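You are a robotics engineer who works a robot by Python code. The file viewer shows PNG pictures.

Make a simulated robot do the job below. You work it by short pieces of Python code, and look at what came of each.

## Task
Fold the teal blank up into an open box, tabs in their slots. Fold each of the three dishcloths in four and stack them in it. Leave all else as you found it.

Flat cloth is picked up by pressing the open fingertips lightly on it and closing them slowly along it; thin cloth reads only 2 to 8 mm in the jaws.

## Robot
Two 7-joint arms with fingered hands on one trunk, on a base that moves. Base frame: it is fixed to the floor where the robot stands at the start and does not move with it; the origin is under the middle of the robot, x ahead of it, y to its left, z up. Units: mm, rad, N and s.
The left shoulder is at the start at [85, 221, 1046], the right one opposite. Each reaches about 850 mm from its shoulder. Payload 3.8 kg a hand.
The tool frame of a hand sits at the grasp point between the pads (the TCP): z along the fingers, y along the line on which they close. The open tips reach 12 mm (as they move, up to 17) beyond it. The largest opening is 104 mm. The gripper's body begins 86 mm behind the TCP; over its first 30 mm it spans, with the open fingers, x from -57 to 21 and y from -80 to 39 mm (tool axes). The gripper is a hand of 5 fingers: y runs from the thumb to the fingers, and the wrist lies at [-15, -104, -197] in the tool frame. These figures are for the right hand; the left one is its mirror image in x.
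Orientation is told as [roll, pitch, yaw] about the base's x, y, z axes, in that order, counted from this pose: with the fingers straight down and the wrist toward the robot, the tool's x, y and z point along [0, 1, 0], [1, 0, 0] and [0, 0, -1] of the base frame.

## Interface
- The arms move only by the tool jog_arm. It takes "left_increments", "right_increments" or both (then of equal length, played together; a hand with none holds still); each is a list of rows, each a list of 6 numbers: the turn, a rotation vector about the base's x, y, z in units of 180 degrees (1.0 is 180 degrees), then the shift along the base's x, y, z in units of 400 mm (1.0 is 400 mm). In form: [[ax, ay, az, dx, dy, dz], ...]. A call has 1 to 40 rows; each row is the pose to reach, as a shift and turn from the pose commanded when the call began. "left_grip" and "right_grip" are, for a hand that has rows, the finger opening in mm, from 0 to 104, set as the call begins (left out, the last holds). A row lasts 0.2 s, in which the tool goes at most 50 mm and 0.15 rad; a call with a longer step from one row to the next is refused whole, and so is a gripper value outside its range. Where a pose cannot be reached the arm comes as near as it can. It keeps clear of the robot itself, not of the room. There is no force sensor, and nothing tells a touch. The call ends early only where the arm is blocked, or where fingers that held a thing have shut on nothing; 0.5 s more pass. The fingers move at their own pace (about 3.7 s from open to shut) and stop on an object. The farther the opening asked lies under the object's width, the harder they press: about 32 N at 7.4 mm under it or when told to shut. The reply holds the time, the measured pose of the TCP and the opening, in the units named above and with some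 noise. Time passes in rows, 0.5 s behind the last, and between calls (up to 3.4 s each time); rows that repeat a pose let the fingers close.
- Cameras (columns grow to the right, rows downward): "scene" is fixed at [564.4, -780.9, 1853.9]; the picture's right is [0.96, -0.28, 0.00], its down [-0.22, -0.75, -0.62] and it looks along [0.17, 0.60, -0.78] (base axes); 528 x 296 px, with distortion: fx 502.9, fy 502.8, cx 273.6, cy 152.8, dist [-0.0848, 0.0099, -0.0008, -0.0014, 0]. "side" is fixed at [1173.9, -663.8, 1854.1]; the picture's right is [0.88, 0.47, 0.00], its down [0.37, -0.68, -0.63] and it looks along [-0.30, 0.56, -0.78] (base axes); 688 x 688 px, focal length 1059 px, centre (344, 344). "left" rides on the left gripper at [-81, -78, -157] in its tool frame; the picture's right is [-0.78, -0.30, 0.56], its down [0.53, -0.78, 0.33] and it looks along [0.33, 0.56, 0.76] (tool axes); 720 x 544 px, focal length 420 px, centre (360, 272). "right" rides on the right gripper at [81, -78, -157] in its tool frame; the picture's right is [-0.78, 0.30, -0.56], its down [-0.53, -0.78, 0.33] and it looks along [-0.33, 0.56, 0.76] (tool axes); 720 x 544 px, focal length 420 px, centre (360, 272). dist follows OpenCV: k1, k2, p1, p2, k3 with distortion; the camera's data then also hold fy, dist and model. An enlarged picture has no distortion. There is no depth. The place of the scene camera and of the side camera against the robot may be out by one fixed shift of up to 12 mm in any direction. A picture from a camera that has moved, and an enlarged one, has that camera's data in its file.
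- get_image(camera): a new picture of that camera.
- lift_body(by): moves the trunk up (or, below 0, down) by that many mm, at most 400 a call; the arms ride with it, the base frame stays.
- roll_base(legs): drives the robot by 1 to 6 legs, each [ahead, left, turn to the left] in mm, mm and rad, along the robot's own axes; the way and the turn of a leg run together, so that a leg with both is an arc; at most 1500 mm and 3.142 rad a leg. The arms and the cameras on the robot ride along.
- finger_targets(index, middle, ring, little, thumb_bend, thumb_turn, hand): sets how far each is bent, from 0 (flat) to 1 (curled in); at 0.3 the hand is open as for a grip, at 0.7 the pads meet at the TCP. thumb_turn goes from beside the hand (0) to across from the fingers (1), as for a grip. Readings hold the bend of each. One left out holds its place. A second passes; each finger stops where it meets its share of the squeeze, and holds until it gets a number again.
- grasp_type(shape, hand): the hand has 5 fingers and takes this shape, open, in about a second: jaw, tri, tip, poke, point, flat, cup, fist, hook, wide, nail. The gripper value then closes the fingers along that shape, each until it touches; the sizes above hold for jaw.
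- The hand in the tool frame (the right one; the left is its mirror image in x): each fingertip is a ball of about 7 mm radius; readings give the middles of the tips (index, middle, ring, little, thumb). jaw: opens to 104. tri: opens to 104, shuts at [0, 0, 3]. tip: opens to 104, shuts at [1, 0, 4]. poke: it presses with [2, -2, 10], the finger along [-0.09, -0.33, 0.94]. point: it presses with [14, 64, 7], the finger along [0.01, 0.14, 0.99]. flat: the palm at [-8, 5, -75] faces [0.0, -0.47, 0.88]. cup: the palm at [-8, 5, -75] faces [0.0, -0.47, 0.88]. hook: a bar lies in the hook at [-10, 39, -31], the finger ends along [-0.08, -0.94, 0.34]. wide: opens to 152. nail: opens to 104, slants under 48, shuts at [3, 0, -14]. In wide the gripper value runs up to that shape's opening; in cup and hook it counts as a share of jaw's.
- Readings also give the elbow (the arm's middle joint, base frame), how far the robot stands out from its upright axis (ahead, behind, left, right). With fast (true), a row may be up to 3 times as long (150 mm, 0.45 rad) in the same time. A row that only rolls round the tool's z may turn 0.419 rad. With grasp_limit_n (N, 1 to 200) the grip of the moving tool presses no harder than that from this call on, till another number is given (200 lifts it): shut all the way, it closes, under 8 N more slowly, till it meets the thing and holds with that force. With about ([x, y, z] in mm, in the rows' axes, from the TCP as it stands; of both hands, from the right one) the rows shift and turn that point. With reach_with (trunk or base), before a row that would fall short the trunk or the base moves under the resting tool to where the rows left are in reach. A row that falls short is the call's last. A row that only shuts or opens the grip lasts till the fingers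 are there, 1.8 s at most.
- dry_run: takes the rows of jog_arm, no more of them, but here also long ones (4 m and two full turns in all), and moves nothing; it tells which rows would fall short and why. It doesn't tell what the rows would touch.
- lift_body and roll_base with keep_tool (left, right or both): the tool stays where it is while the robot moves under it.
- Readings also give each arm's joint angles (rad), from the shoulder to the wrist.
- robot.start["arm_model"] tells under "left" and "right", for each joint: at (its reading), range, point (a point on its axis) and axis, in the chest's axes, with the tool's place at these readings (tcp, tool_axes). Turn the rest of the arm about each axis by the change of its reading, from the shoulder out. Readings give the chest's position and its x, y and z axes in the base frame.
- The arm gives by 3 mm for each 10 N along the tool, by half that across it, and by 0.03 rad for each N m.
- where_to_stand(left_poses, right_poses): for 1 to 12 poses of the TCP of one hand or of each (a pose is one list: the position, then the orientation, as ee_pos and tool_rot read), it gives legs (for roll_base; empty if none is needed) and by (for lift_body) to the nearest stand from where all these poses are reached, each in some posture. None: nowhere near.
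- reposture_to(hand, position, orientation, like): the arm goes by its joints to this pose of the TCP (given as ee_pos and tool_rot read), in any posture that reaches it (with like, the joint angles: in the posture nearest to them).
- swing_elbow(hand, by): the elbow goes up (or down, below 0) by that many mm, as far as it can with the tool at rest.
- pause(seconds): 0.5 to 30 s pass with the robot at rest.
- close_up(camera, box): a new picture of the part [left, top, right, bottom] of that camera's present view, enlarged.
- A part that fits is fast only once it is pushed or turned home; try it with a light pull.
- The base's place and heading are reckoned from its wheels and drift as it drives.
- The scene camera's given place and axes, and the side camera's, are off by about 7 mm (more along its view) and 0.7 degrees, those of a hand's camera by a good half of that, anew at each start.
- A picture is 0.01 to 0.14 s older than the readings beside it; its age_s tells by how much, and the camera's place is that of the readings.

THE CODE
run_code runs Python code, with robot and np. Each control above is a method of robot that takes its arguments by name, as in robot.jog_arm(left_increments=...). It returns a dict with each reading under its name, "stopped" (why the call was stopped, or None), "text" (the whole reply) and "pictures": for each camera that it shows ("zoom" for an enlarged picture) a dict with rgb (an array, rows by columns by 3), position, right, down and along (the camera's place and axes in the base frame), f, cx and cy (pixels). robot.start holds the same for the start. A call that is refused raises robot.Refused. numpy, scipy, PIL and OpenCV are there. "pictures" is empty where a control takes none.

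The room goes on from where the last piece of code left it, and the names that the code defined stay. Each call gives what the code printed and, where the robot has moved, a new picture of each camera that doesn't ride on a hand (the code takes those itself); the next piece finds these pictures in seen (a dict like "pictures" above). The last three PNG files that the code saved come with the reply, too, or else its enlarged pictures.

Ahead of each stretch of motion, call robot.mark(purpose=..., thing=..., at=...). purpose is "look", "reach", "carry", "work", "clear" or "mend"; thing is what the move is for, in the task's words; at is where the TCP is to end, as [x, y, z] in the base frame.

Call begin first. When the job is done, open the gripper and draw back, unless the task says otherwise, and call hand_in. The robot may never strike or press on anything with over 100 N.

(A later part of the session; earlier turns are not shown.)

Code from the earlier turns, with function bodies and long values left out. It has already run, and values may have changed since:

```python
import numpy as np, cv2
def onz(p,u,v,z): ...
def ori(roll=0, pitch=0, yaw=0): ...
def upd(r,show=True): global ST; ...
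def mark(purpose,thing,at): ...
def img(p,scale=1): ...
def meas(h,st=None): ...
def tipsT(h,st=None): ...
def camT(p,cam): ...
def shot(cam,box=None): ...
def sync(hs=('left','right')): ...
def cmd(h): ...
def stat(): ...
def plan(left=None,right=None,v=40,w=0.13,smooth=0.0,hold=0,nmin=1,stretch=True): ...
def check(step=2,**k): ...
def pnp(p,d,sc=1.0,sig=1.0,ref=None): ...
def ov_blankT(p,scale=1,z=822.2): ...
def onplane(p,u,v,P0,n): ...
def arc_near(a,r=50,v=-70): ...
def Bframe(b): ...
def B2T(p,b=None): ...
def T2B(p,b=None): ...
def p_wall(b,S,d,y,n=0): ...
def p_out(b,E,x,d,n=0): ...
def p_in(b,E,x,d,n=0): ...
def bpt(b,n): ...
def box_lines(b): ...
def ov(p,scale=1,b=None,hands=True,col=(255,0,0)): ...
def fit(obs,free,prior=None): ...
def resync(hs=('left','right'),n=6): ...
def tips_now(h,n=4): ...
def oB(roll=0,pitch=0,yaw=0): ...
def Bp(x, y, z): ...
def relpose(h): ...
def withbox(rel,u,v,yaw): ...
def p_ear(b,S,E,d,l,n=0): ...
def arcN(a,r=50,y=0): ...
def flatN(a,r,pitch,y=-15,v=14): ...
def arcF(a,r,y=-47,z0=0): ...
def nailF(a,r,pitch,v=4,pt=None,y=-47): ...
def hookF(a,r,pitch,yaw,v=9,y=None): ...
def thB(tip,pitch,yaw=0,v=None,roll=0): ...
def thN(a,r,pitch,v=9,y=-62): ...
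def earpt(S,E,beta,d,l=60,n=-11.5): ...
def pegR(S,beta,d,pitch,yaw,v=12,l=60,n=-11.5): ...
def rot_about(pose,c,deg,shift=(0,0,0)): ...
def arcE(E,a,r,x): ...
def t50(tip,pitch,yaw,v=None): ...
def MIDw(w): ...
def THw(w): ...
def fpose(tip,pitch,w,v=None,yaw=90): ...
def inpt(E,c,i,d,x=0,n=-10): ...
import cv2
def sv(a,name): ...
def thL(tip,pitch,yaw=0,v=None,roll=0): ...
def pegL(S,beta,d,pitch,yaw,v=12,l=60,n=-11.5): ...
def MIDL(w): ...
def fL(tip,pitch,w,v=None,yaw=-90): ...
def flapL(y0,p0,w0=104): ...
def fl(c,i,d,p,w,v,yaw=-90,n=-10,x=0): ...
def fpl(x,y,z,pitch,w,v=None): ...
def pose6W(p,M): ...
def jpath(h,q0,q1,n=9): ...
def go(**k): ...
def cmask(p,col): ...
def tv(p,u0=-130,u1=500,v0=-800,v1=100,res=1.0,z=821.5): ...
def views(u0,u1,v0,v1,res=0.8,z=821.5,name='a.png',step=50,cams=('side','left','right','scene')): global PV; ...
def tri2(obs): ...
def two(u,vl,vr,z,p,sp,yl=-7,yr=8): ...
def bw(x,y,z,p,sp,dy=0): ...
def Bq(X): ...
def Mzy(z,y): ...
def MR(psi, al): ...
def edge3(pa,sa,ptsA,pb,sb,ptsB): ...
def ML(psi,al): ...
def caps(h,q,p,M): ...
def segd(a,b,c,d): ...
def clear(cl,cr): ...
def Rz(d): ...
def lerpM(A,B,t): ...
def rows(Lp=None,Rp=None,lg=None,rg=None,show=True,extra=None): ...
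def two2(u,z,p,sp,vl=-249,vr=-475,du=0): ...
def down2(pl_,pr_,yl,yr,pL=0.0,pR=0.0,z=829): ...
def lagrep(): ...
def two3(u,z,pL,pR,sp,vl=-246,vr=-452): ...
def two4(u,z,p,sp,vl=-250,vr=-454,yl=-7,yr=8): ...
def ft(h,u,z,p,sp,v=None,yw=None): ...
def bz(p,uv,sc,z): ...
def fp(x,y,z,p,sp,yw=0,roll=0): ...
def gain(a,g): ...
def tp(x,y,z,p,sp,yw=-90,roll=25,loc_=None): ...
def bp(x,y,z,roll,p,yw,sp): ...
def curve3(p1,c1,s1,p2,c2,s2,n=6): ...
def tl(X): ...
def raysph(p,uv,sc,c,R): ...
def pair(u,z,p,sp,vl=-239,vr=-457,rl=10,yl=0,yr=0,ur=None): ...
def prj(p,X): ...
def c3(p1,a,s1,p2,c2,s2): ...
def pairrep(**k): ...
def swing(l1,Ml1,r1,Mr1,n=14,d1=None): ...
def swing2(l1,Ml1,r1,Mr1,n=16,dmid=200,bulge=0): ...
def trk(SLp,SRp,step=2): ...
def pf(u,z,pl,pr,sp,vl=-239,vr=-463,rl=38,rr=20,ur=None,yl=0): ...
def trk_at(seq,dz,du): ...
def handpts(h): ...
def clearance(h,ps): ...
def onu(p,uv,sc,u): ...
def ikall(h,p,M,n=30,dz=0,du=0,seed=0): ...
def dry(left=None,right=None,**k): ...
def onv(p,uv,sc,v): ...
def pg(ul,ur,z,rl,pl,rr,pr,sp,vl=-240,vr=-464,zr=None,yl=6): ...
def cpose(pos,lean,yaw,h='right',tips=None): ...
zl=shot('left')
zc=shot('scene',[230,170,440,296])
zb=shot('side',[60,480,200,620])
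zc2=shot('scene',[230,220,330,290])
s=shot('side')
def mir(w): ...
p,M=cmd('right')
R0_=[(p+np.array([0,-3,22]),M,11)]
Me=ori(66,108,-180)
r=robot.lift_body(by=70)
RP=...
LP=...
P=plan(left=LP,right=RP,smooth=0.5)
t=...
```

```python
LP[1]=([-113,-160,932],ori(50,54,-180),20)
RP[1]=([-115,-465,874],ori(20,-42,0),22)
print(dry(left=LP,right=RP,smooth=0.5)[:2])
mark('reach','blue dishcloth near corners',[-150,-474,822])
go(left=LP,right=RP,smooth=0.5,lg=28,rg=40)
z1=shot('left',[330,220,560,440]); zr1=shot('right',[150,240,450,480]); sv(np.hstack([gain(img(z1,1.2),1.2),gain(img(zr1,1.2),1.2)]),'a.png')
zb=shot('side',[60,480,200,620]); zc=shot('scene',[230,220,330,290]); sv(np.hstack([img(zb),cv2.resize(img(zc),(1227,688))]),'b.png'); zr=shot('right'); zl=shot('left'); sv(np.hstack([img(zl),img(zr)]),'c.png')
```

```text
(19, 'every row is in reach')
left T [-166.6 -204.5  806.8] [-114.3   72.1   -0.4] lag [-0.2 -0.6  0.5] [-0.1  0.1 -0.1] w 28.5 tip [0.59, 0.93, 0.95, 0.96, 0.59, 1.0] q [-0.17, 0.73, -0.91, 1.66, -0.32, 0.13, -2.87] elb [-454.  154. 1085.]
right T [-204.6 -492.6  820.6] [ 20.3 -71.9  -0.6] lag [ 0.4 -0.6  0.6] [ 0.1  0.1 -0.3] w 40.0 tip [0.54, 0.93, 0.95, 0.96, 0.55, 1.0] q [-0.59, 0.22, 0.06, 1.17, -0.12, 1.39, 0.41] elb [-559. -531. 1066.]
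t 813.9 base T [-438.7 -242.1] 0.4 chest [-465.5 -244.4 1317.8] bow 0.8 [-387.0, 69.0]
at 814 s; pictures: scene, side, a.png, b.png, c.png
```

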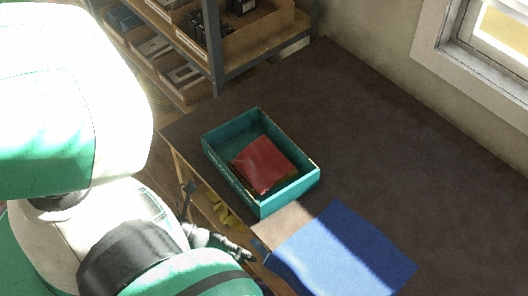

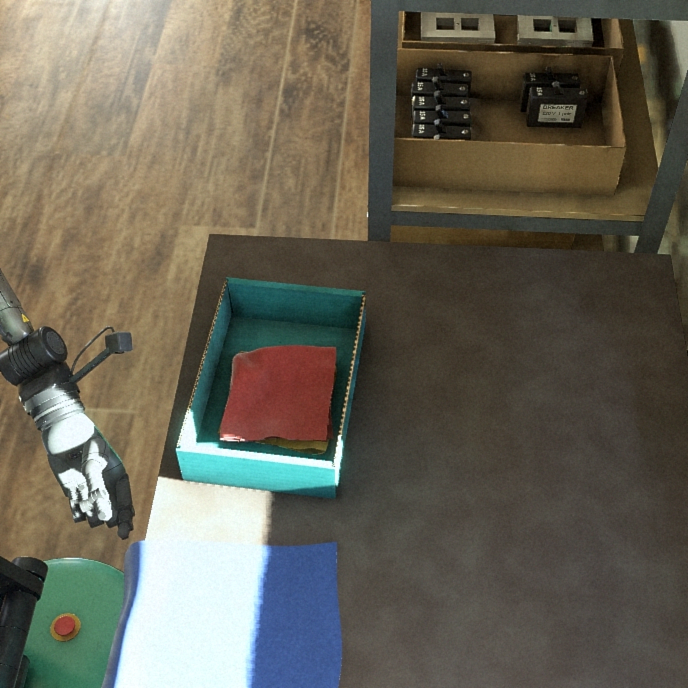

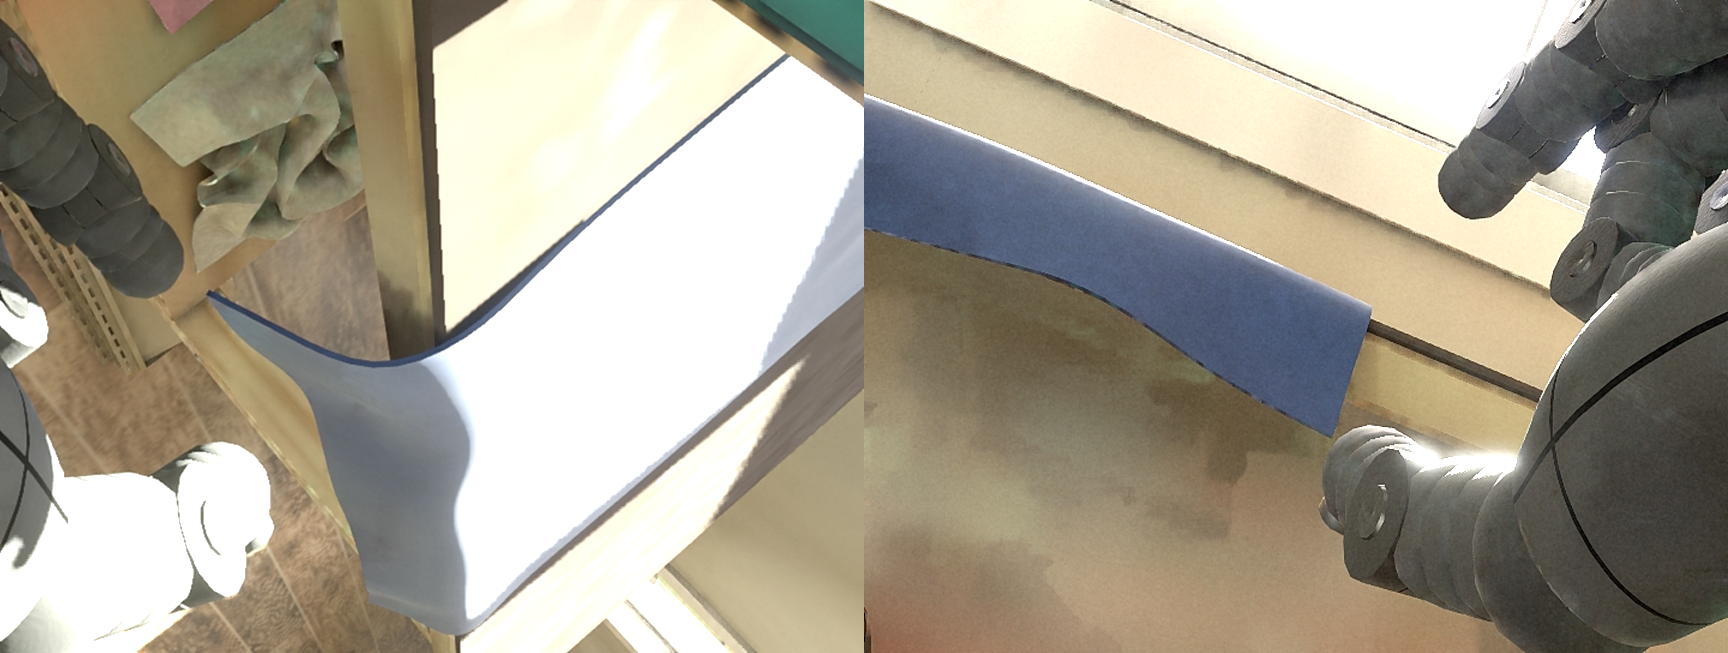

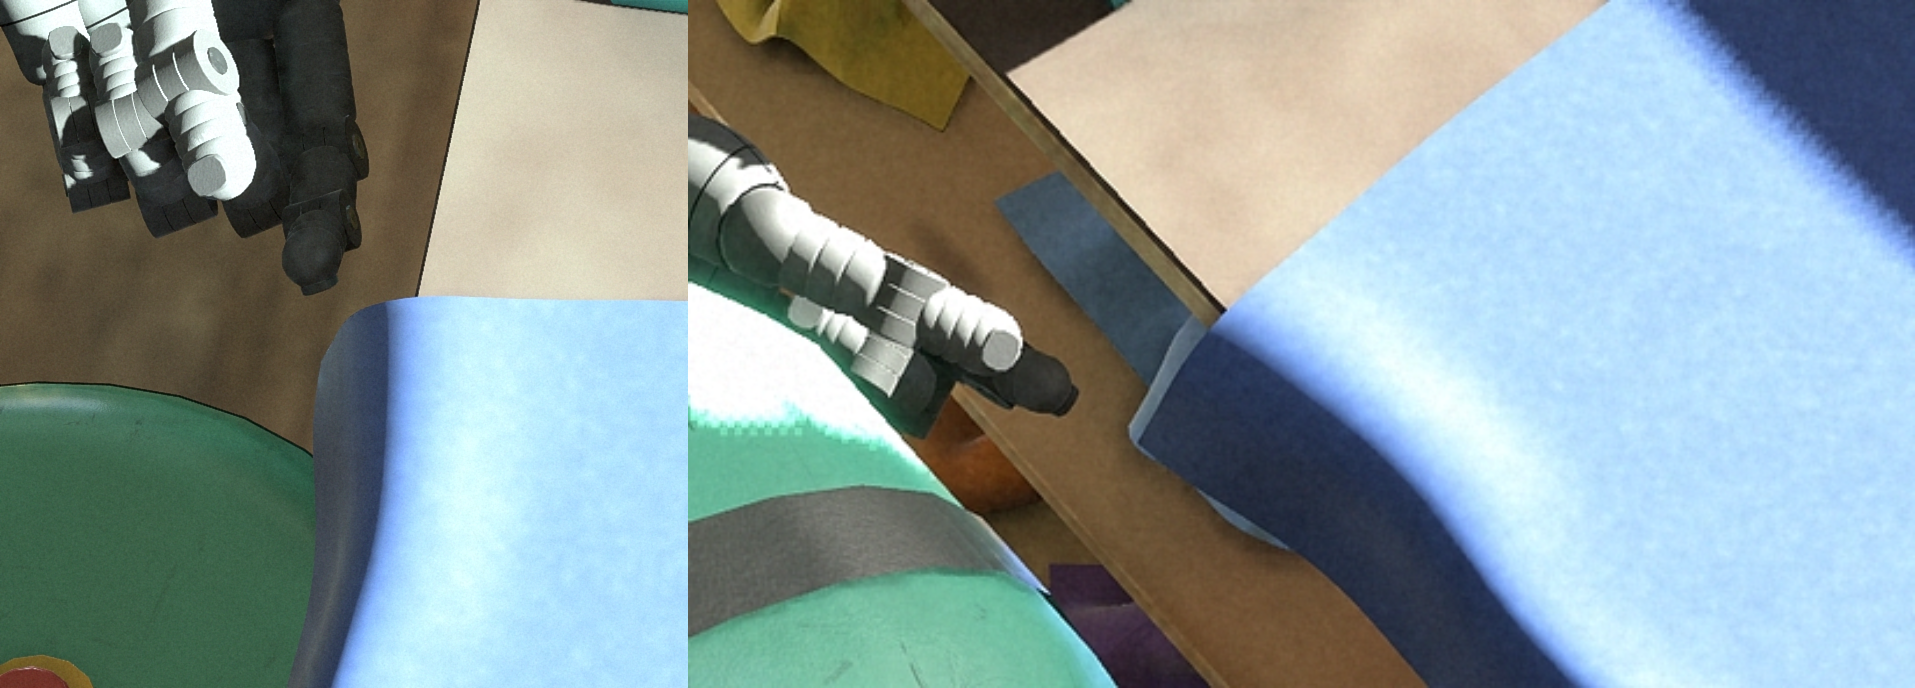

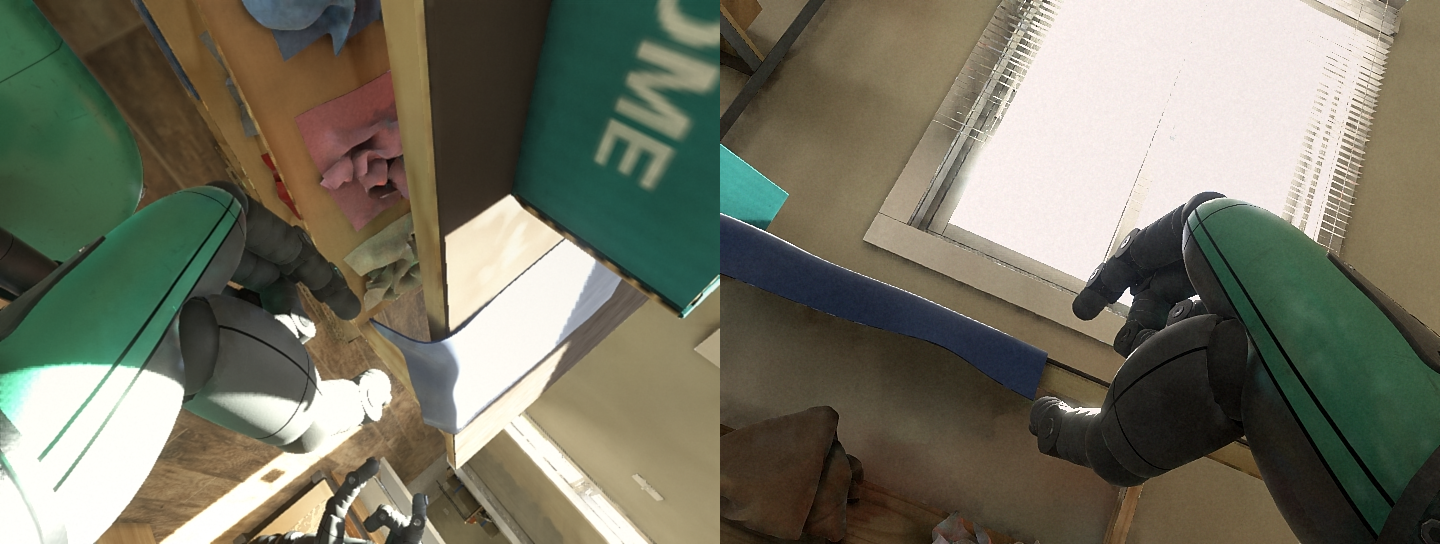

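```python
s=1227/528
print('L corner',tri2([(z1,(208,293),1.2),(zc,(1140-688,443),s)]),tri2([(zb,(322,365),1),(zc,(1140-688,443),s)]))
for a in [(208,293),(270,327),(330,355),(390,363),(450,345),(520,283)]: print(a,onv(z1,a,1.2,-233))
print('rim L',onz(z1,445/1.2,330/1.2,820).round(1),onz(z1,435/1.2,50/1.2,820).round(1))
print('R corner',tri2([(zr1,(1331-864,437),1.2),(z1,(369,602),1.2)]))
print('R top of bend',tri2([(zr1,(1371-864,307),1.2),(z1,(465,630),1.2)]))
for u in (-120,-124): print('rim R',onu(zr1,(1450-864,352),1.2,u),onu(zr1,(1450-864,440),1.2,u))
T=tipsT('right')[[0,4]]; print(T.round(1),[ (prj(zr1,X)*1.2).round() for X in T], 'seen index (612,180) thumb approx (505,470)')
T=tipsT('left')[[0,4]]; print(T.round(1),[ (prj(z1,X)*1.2).round() for X in T], 'seen index (143,258)')
```

```text
L corner (array([-149.5, -233.7,  787.5]), [1.5, 1.5]) (array([-151.2, -234.3,  787.6]), [0.3, 0.3])
(208, 293) [-148.1 -233.   788.2]
(270, 327) [-143.6 -233.   800.9]
(330, 355) [-138.9 -233.   811.9]
(390, 363) [-132.  -233.   819.7]
(450, 345) [-122.2 -233.   823.7]
(520, 283) [-105.3 -233.   822.9]
rim L [-120.  -236.4  820. ] [-120.3 -152.8  820. ]
R corner (array([-137.7, -488.9,  794.4]), [2.1, 2.1])
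R top of bend (array([-118.1, -487.3,  822.8]), [1.1, 1.1])
rim R [-120. -508.  819.] [-120.  -515.3  800.8]
rim R [-124.  -507.5  818.8] [-124.  -514.6  800.8]
[[-193.  -491.2  845.4]
 [-210.  -492.4  792.9]] [array([615., 172.]), array([517., 476.])] seen index (612,180) thumb approx (505,470)
[[-159.  -208.6  787.5]
 [-172.8 -207.4  828.5]] [array([128., 266.]), array([206., 511.])] seen index (143,258)
at 814 s; pictures: none, as the robot has not moved
```

```python
Mr=ori(20,-72,0)
LP=[([-141,-212,810],Me,9),([-137,-246,810],Me,9),([-149,-246,813],ori(58,102,-180),4),([-157,-247,826],ori(48,92,-180),4)]
RP=[([-178,-480,810],Mr,12),([-120.6,-474.5,810],Mr,12),([-129,-474.5,822],Mr,6),([-136,-474.5,831],Mr,6),([-139,-474.5,840],Mr,6)]
t=dry(left=LP,right=RP,smooth=0.25); print(t[:2]); P=plan(left=LP,right=RP,smooth=0.25); print([p.round().tolist() for p,M in P['right']])
if 'every' in t[1]:
    go(left=LP,right=RP,smooth=0.25)
    z1=shot('left',[300,240,530,460]); zr1=shot('right',[190,240,450,480]); sv(np.hstack([gain(img(z1,1.2),1.2),gain(img(zr1,1.2),1.2)]),'a.png')
    zb=shot('side',[60,480,200,620]); zc=shot('scene',[230,220,330,290]); sv(np.hstack([img(zb),cv2.resize(img(zc),(1227,688))]),'b.png'); zl=shot('left',[380,400,520,520]); sv(gain(img(zl),1.2),'c.png')
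    print(tipsT('left')[[0,4]].round(1),tipsT('right')[[0,4]].round(1))
```

```text
(14, 'every row is in reach')
[[-195.0, -488.0, 816.0], [-185.0, -483.0, 813.0], [-175.0, -480.0, 810.0], [-164.0, -479.0, 810.0], [-152.0, -478.0, 810.0], [-141.0, -476.0, 810.0], [-129.0, -475.0, 810.0], [-121.0, -475.0, 811.0], [-125.0, -474.0, 816.0], [-128.0, -474.0, 820.0], [-131.0, -474.0, 825.0], [-135.0, -474.0, 829.0], [-137.0, -474.0, 835.0], [-139.0, -474.0, 840.0]]
left T [-157.5 -247.2  826.4] [-131.8   88.2    0.2] lag [-0.5 -0.2  0.4] [ 0.   0.2 -0. ] w 28.5 tip [0.59, 0.93, 0.95, 0.96, 0.59, 1.0] q [-0.18, 0.64, -0.99, 1.85, -0.39, -0.32, -2.49] elb [-459.  133. 1070.]
right T [-138.9 -475.   841.2] [ 20.3 -71.9  -0.6] lag [ 0.1 -0.5  1.2] [ 0.1  0.1 -0.3] w 40.0 tip [0.54, 0.93, 0.95, 0.96, 0.55, 1.0] q [-0.52, 0.25, -0.02, 1.28, -0.06, 1.2, 0.38] elb [-541. -538. 1058.]
t 817.3 base T [-438.7 -242.1] 0.4 chest [-465.4 -244.2 1317.5] bow 0.8 [-387.0, 69.0]
[[-154.3 -250.7  805.8]
 [-156.5 -249.8  849. ]] [[-127.3 -473.6  866. ]
 [-144.3 -474.8  813.5]]
at 817 s; pictures: scene, side, a.png, b.png, c.png
```

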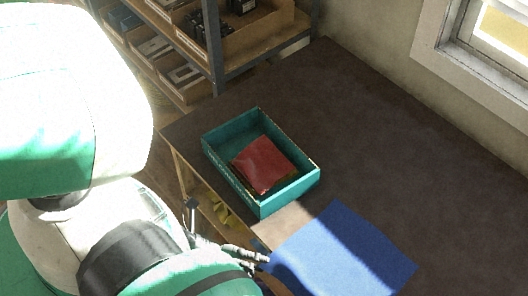

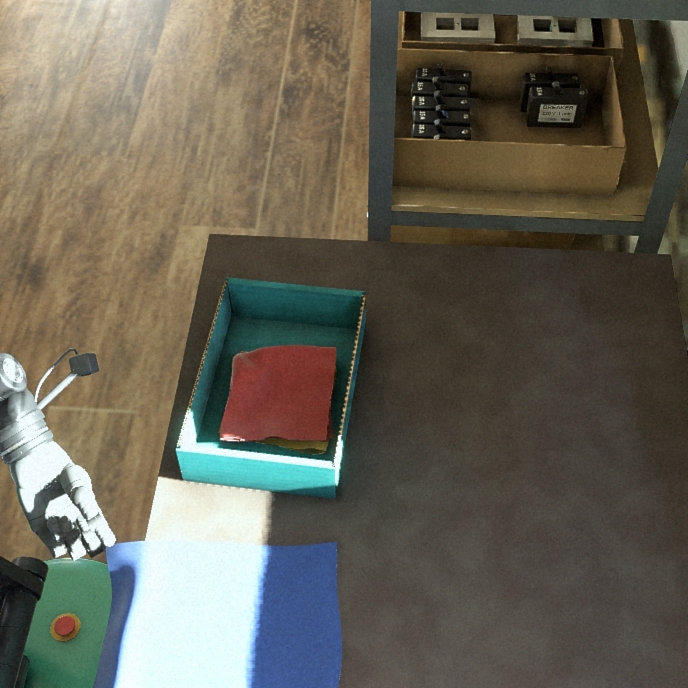

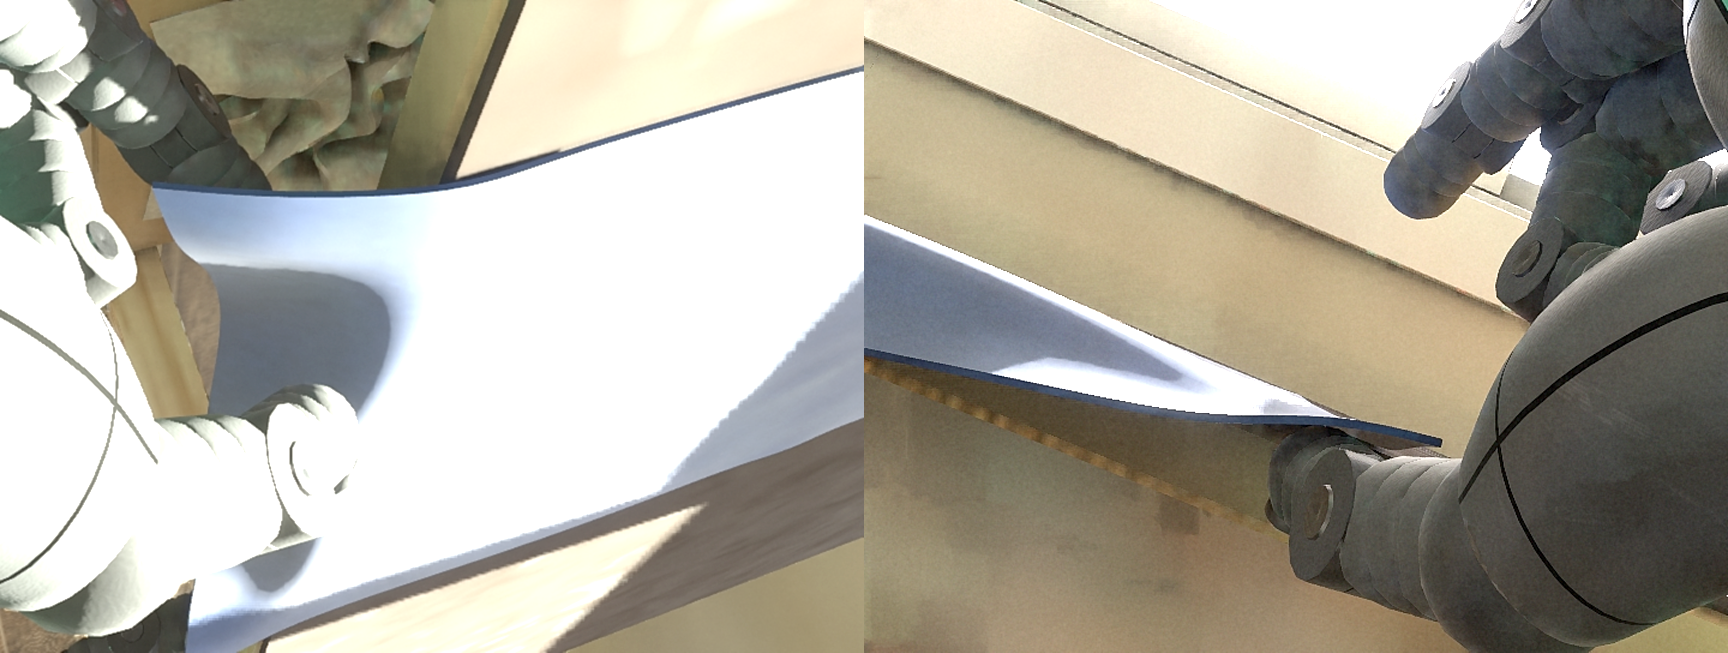

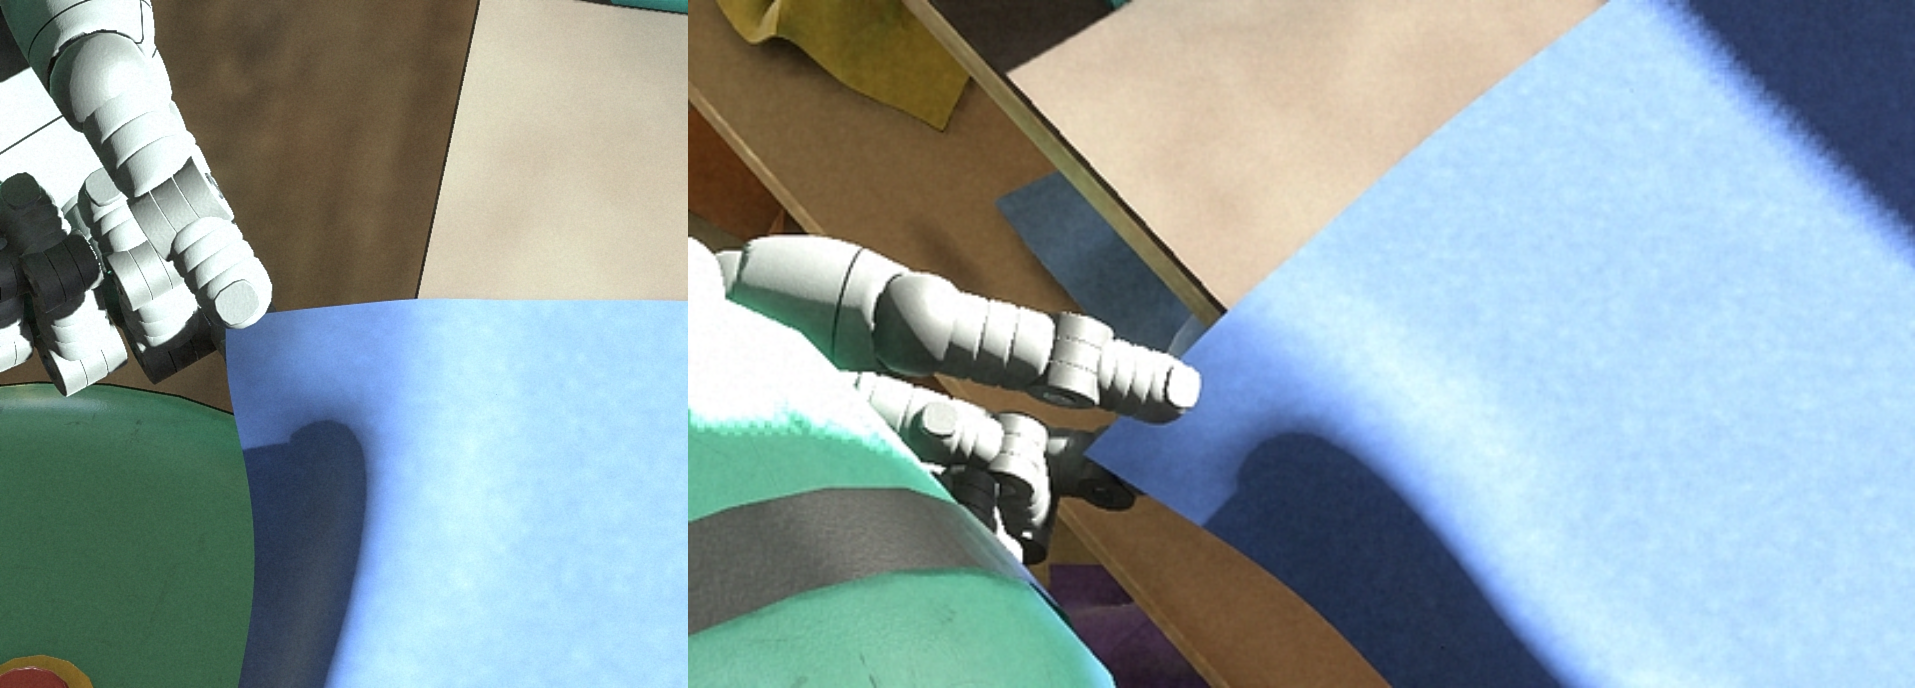

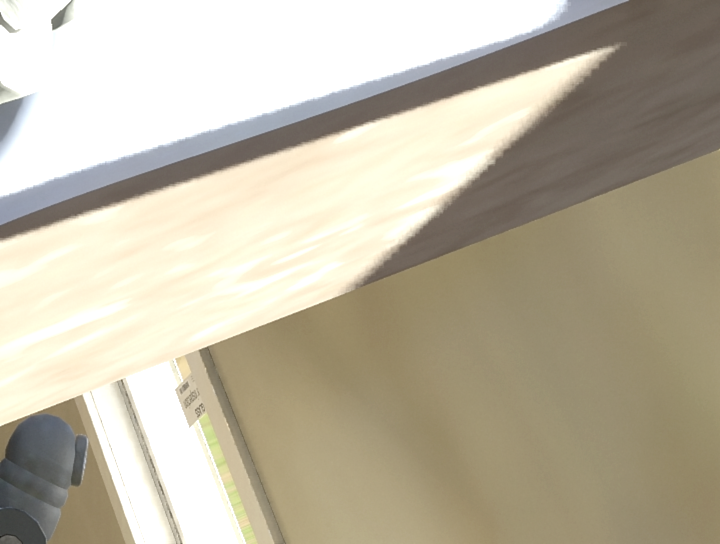

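```python
print('L corner',tri2([(z1,(154-13,187+6),1.2),(zc,(1083-688,454),s)]))
print('L top edge',c3(zb,(236,410),1,zc,[(395,454),(450,490),(512,527),(600,590)],s),c3(zb,(250,500),1,zc,[(395,454),(450,490),(512,527),(600,590)],s))
print('L side edge',c3(zb,(300,309),1,zc,[(395,454),(470,380),(540,312)],s))
zl=shot('left',[300,410,420,510]); sv(gain(img(zl,1.3),1.2),'c.png')
```

```text
L corner (array([-168.8, -235.7,  809.4]), [0.3, 0.3])
L top edge (array([-162.6, -256.9,  807.6]), [0.1, 0.1]) (array([-156.1, -276.4,  803.6]), [0.0, 0.0])
L side edge (array([-150.8, -236.1,  816.9]), [0.0, 0.0])
at 817 s; pictures: c.png
```

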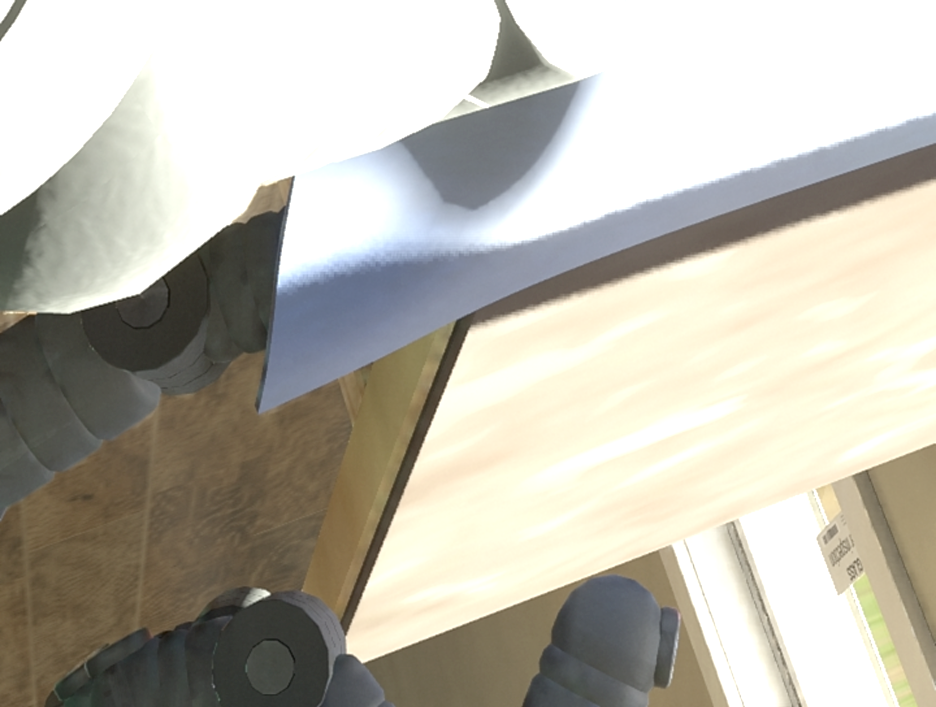

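```python
stat()
print(cmd('left'),cmd('right'))
```

```text
left T [-157.5 -247.2  826.4] [-131.8   88.2    0.2] lag [-0.5 -0.2  0.4] [ 0.   0.2 -0. ] w 28.5 tip [0.59, 0.93, 0.95, 0.96, 0.59, 1.0] q [-0.18, 0.64, -0.99, 1.85, -0.39, -0.32, -2.49] elb [-459.  133. 1070.]
right T [-138.9 -475.   841.2] [ 20.3 -71.9  -0.6] lag [ 0.1 -0.5  1.2] [ 0.1  0.1 -0.3] w 40.0 tip [0.54, 0.93, 0.95, 0.96, 0.55, 1.0] q [-0.52, 0.25, -0.02, 1.28, -0.06, 1.2, 0.38] elb [-541. -538. 1058.]
t 817.3 base T [-438.7 -242.1] 0.4 chest [-465.4 -244.2 1317.5] bow 0.8 [-387.0, 69.0]
(array([-157., -247.,  826.]), array([[-0.7,  0. ,  0.7],
       [-0.7, -0. , -0.7],
       [-0. , -1. ,  0. ]])) (array([-139. , -474.5,  840. ]), array([[-0.3,  0.3,  0.9],
       [ 0.9, -0. ,  0.3],
       [ 0.1,  1. , -0.3]]))
at 817 s; pictures: none, as the robot has not moved
```

```python
pl_=shot('left'); pr_=shot('right'); ps_=shot('side')
a=np.hstack([img(pl_,1),img(pr_,1)])
sv(a,'a.png')
sv(img(ps_,1.3),'b.png')
print(tipsT('left'),tipsT('right'))
```

```text
[[-154.3 -250.7  805.8]
 [-195.3 -218.6  829.7]
 [-213.9 -222.1  831.2]
 [-225.6 -225.2  832.7]
 [-156.5 -249.8  849. ]] [[-127.3 -473.6  866. ]
 [-179.2 -499.5  851. ]
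 [-182.2 -516.8  848.2]
 [-186.  -529.6  847.3]
 [-144.3 -474.8  813.5]]
at 817 s; pictures: a.png, b.png
```

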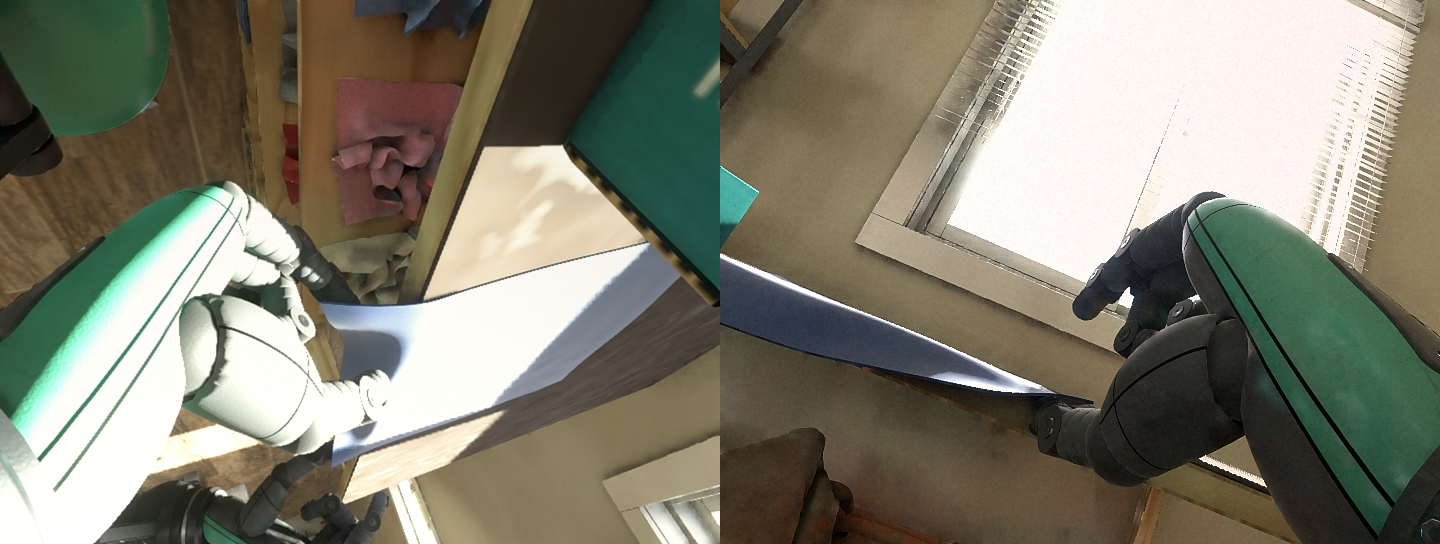

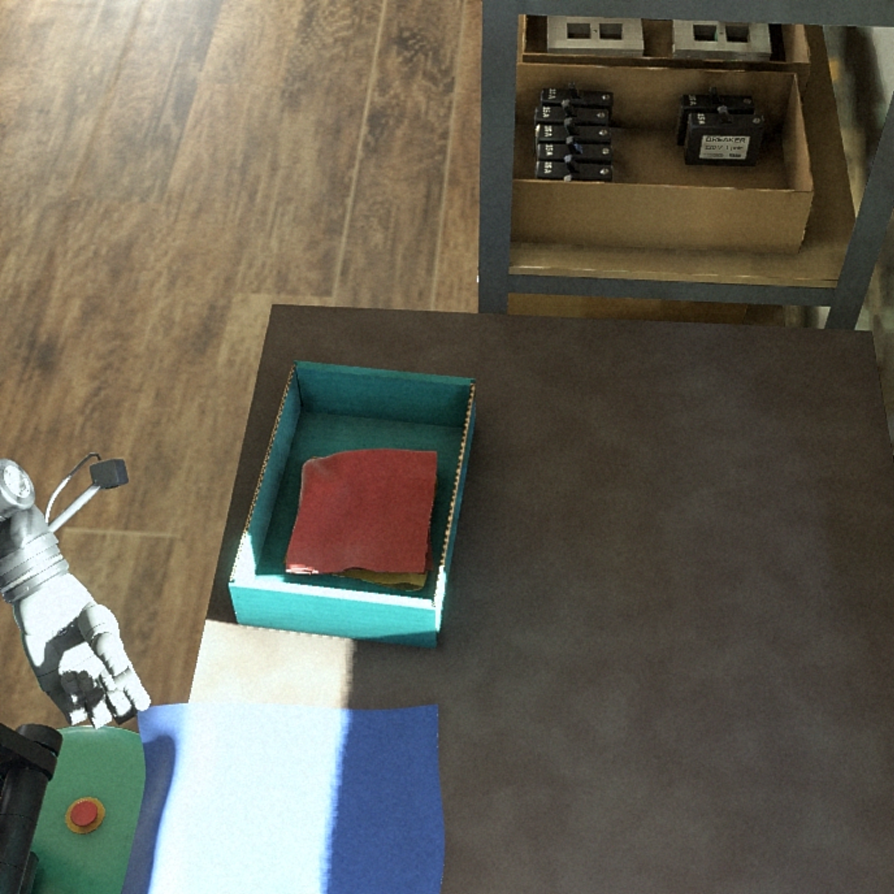

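```python
zl=shot('left',[270,410,400,530]); zr1=shot('right',[260,330,440,480]); zs=shot('scene',[180,190,290,290])
print(zl['rgb'].shape,zr1['rgb'].shape,zs['rgb'].shape)
sv(np.hstack([img(zl,1.0)[:600],img(zr1,1.0)[:600]]) if zl['rgb'].shape[0]>=600 and zr1['rgb'].shape[0]>=600 else img(zl,1),'a.png')
sv(img(zr1,1.2),'b.png'); sv(img(zs,1.2),'c.png')
print(prj(zl,tipsT('right')[0]),prj(zl,tipsT('right')[4]),prj(zr1,tipsT('right')[0]),prj(zr1,tipsT('right')[4]),prj(zs,tipsT('right')[0]),prj(zs,tipsT('right')[4]))
```

```text
(544, 720, 3) (544, 720, 3) (296, 528, 3)
[535.6 413. ] [364.2 163.5] [424.9 -97.6] [293.7 307.5] [602.8 400.9] [578.  444.3]
at 817 s; pictures: a.png, b.png, c.png
```

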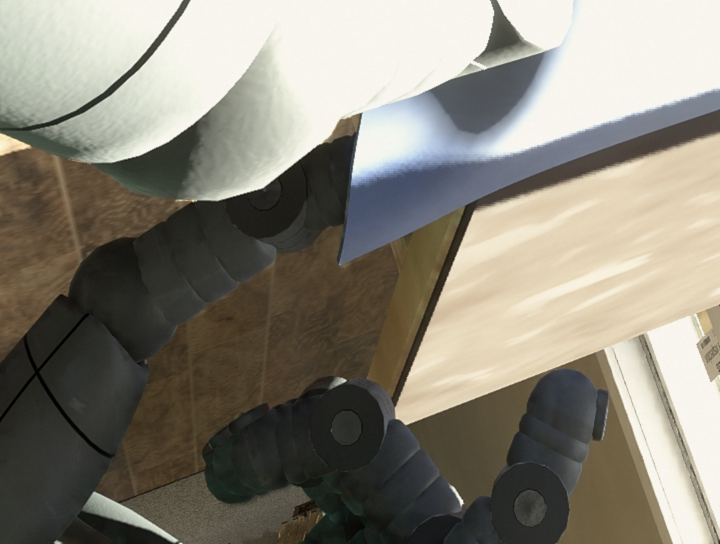

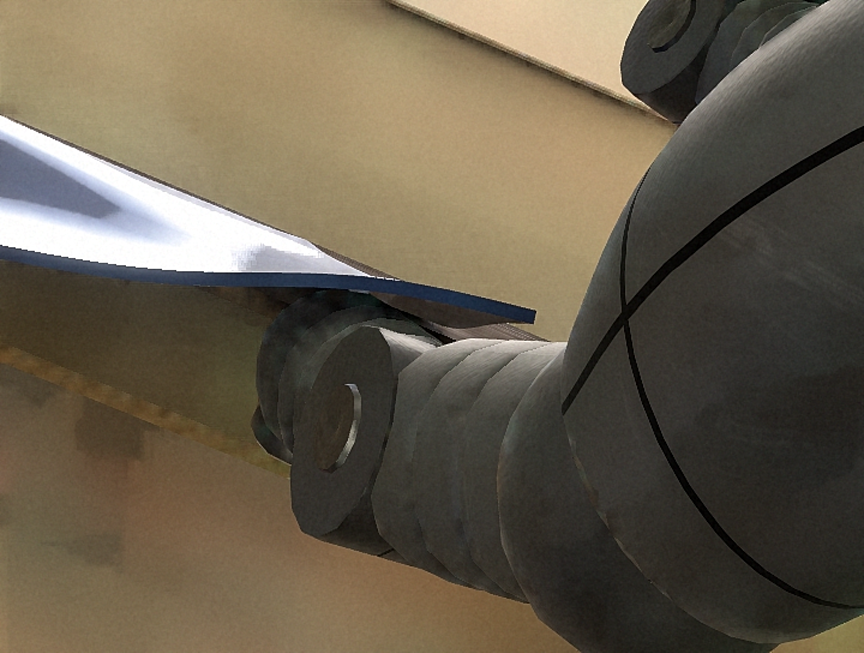

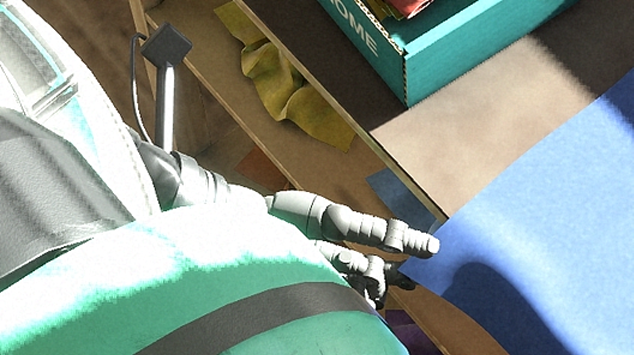

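```python
print(tri2([(zl,(341,263),1),(zr1,(535,316),1.2)]))
print(tri2([(zl,(555,405),1),(zr1,(424.9*1.2-14,-97.6*1.2),1.2)]))
# where the pads meet
p,M=meas('right'); print(p,M.round(2))
print(p+M@np.array([0,0,3.]))
```

```text
(array([-152.4, -488. ,  825.6]), [1.5, 1.5])
(array([-123.6, -472.5,  866.1]), [0.1, 0.1])
[-138.9 -475.   841.2] [[-0.3  0.3  0.9]
 [ 0.9 -0.   0.3]
 [ 0.1  0.9 -0.3]]
[-136.2 -474.   840.3]
at 817 s; pictures: none, as the robot has not moved
```

```python
pL,ML=cmd('left'); pR,MR=cmd('right')
Lp=[(pL+np.array([0,0,-d]),ML) for d in (1,3,5,6,6,6,6,6,6)]
Rp=[(pR+np.array([-0.33*d,0,-d]),MR) for d in (2.5,5.5,8.5,11.5,14,16,16.5,16.5,16.5)]
mark('reach','blue dishcloth near corners',Rp[-1][0])
try: rows(Lp,Rp,lg=0,rg=0)
except Exception as e: print('EXC',e)
zl=shot('left',[250,260,470,480]); zr1=shot('right',[240,290,460,470])
sv(np.hstack([img(zl,1),img(zr1,1)]),'a.png'); print(tipsT('left'),tipsT('right'))
```

```text
left T [-156.9 -247.3  820.6] [-131.5   88.1    0.3] lag [ 0.1 -0.3  0.6] [ 0.   0.1 -0.2] w 0.0 tip [0.67, 0.95, 0.97, 0.98, 0.7, 1.0] q [-0.18, 0.63, -0.98, 1.82, -0.4, -0.3, -2.49] elb [-459.  130. 1068.]
right T [-144.2 -474.8  824.9] [ 20.4 -71.9  -0.7] lag [ 0.3 -0.3  1.4] [ 0.1  0.1 -0.3] w 0.0 tip [0.7, 0.93, 0.95, 0.96, 0.7, 1.0] q [-0.48, 0.24, -0.03, 1.18, -0.06, 1.26, 0.37] elb [-530. -535. 1053.]
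t 819.5 base T [-438.6 -242. ] 0.4 chest [-465.3 -244.  1317.5] bow 0.8 [-387.0, 69.0]
[[-152.6 -250.4  815.2]
 [-196.8 -216.3  823.4]
 [-214.2 -221.1  825.7]
 [-226.7 -223.7  826.8]
 [-154.8 -250.4  828.1]] [[-140.7 -470.7  828.1]
 [-184.5 -499.3  834.7]
 [-187.5 -516.6  831.8]
 [-191.3 -529.4  830.9]
 [-143.7 -473.3  815.3]]
at 820 s; pictures: scene, side, a.png
```

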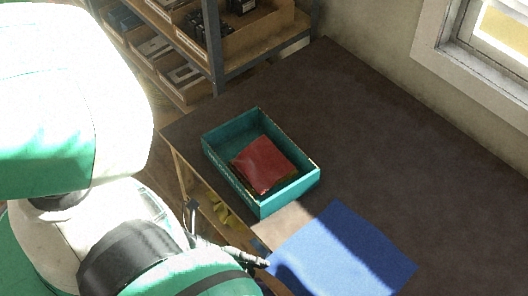

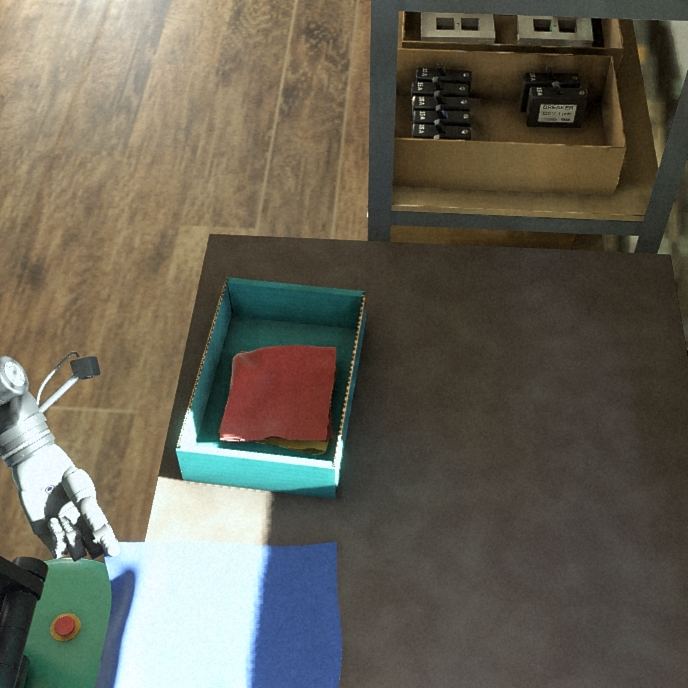

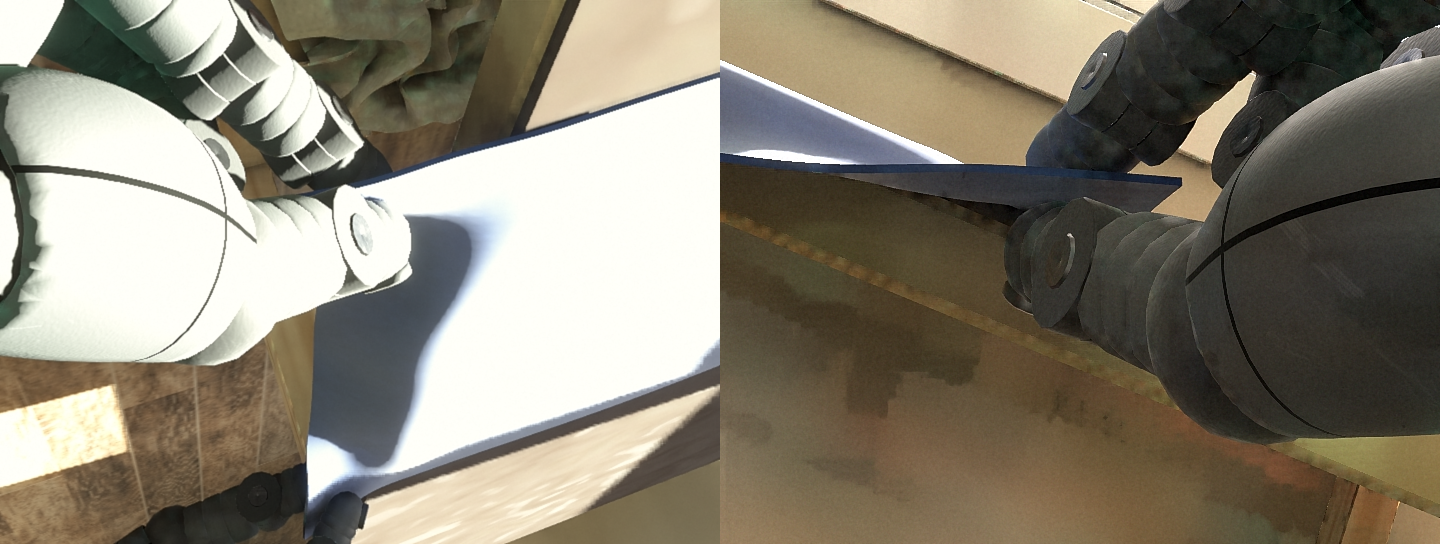

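```python
W=[pg(-147,-137,850,50,74,20,-42,16,vl=-246,vr=-473,yl=1),
   pg(-125,-117,886,50,54,20,-25,18,vl=-245,vr=-471,yl=2.4),
   pg(-86,-79,918,48,36,20,-6,20,vl=-243,vr=-469,yl=2.4),
   pg(-33,-27,930,44,22,20,10,20,vl=-241,vr=-467,yl=2.4),
   pg(8,16,914,40,16,20,18,16,vl=-239,vr=-465,yl=2.4)]
Lw=[w[0] for w in W]; Rw=[w[1] for w in W]
print(dry(left=Lw,right=Rw,smooth=True)[:2]); check(step=3,left=Lw,right=Rw,smooth=True)
P=plan(left=Lw,right=Rw,smooth=True)
print([round(float(np.linalg.norm(a[0]-b[0]))) for a,b in zip(P['left'],P['right'])])
print(clearance('left',P['left']),clearance('right',P['right']))
```

```text
(15, 'every row is in reach')
left
  0 [-153. -247.  831.] [-0.03, 0.72, -1.1, 1.9, -0.15, -0.41, -2.52] err 0.0 elb [-428.  157. 1080.] d 409
  3 [-138. -246.  864.] [0.32, 0.83, -1.26, 2.04, 0.55, -0.64, -2.65] err 0.0 elb [-357.  180. 1112.] d 375
  6 [-109. -244.  899.] [0.55, 0.8, -1.22, 2.0, 1.13, -0.89, -2.73] err 0.0 elb [-309.  174. 1130.] d 387
  9 [ -65. -242.  923.] [0.72, 0.66, -1.15, 1.75, 1.5, -1.17, -2.76] err 0.0 elb [-262.  143. 1137.] d 443
  12 [ -18. -240.  924.] [0.84, 0.49, -1.13, 1.42, 1.64, -1.37, -2.78] err 0.0 elb [-224.   99. 1144.] d 510
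  14 [   8. -239.  914.] [0.9, 0.38, -1.13, 1.19, 1.66, -1.45, -2.82] err 0.0 elb [-205.   68. 1149.] d 547
right
  0 [-143. -474.  830.] [-0.57, 0.28, -0.02, 1.36, -0.06, 1.07, 0.41] err 0.0 elb [-557. -539. 1067.] d 520
  3 [-136. -473.  851.] [-0.78, 0.43, -0.0, 1.81, -0.02, 0.46, 0.57] err 0.0 elb [-594. -582. 1110.] d 429
  6 [-110. -471.  891.] [-0.79, 0.79, 0.01, 2.14, 0.18, -0.16, 0.77] err 0.0 elb [-551. -668. 1153.] d 351
  9 [ -65. -468.  921.] [-0.34, 1.11, -0.2, 2.14, 0.71, -0.64, 0.79] err 0.0 elb [-444. -718. 1182.] d 350
  12 [ -13. -466.  925.] [0.16, 0.94, -0.41, 1.88, 0.98, -1.05, 0.59] err 0.0 elb [-371. -686. 1140.] d 415
  14 [  16. -465.  914.] [0.34, 0.82, -0.49, 1.68, 1.0, -1.17, 0.52] err 0.0 elb [-333. -661. 1127.] d 458
[228, 228, 228, 228, 227, 227, 227, 227, 226, 226, 226, 226, 226, 226, 226]
[(67, 40, -256), (56, 39, -255), (47, 38, -255), (42, 39, -255), (40, 44, -255), (43, 52, -254), (52, 61, -254), (60, 71, -253), (59, 81, -252), (53, 91, -252), (53, 100, -252), (55, 104, -253), (54, 103, -253), (51, 100, -254), (49, 96, -255)] [(312, 50, -619), (311, 50, -620), (311, 51, -620), (310, 53, -621), (308, 58, -622), (307, 68, -623), (305, 80, -623), (304, 94, -622), (302, 109, -620), (301, 120, -619), (299, 123, -617), (298, 121, -615), (295, 116, -614), (293, 108, -613), (291, 100, -612)]
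at 822 s; pictures: scene, side
```

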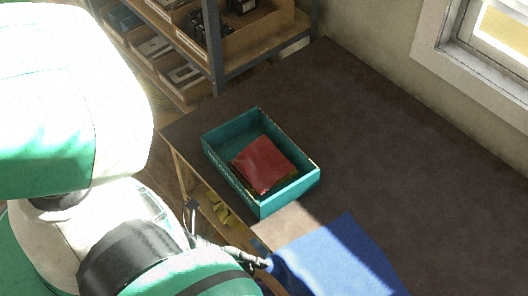

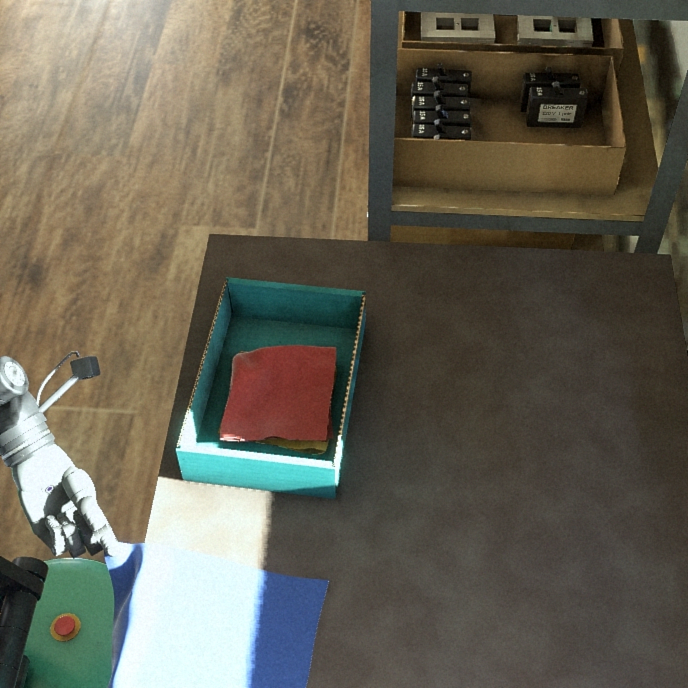

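```python
views(-200,160,-620,-180,res=0.8)
zl=shot('left'); zr1=shot('right')
sv(np.hstack([img(zl,1),img(zr1,1)]),'b.png'); stat()
```

```text
left T [-156.9 -247.3  820.6] [-131.5   88.1    0.3] lag [ 0.1 -0.3  0.6] [ 0.   0.1 -0.2] w 0.0 tip [0.67, 0.95, 0.97, 0.98, 0.7, 1.0] q [-0.18, 0.63, -0.98, 1.82, -0.4, -0.3, -2.49] elb [-459.  130. 1068.]
right T [-144.2 -474.8  824.9] [ 20.4 -71.9  -0.7] lag [ 0.3 -0.3  1.4] [ 0.1  0.1 -0.3] w 0.0 tip [0.7, 0.93, 0.95, 0.96, 0.7, 1.0] q [-0.48, 0.24, -0.03, 1.18, -0.06, 1.26, 0.37] elb [-530. -535. 1053.]
t 819.5 base T [-438.6 -242. ] 0.4 chest [-465.3 -244.  1317.5] bow 0.8 [-387.0, 69.0]
at 822 s; pictures: a.png, b.png
```

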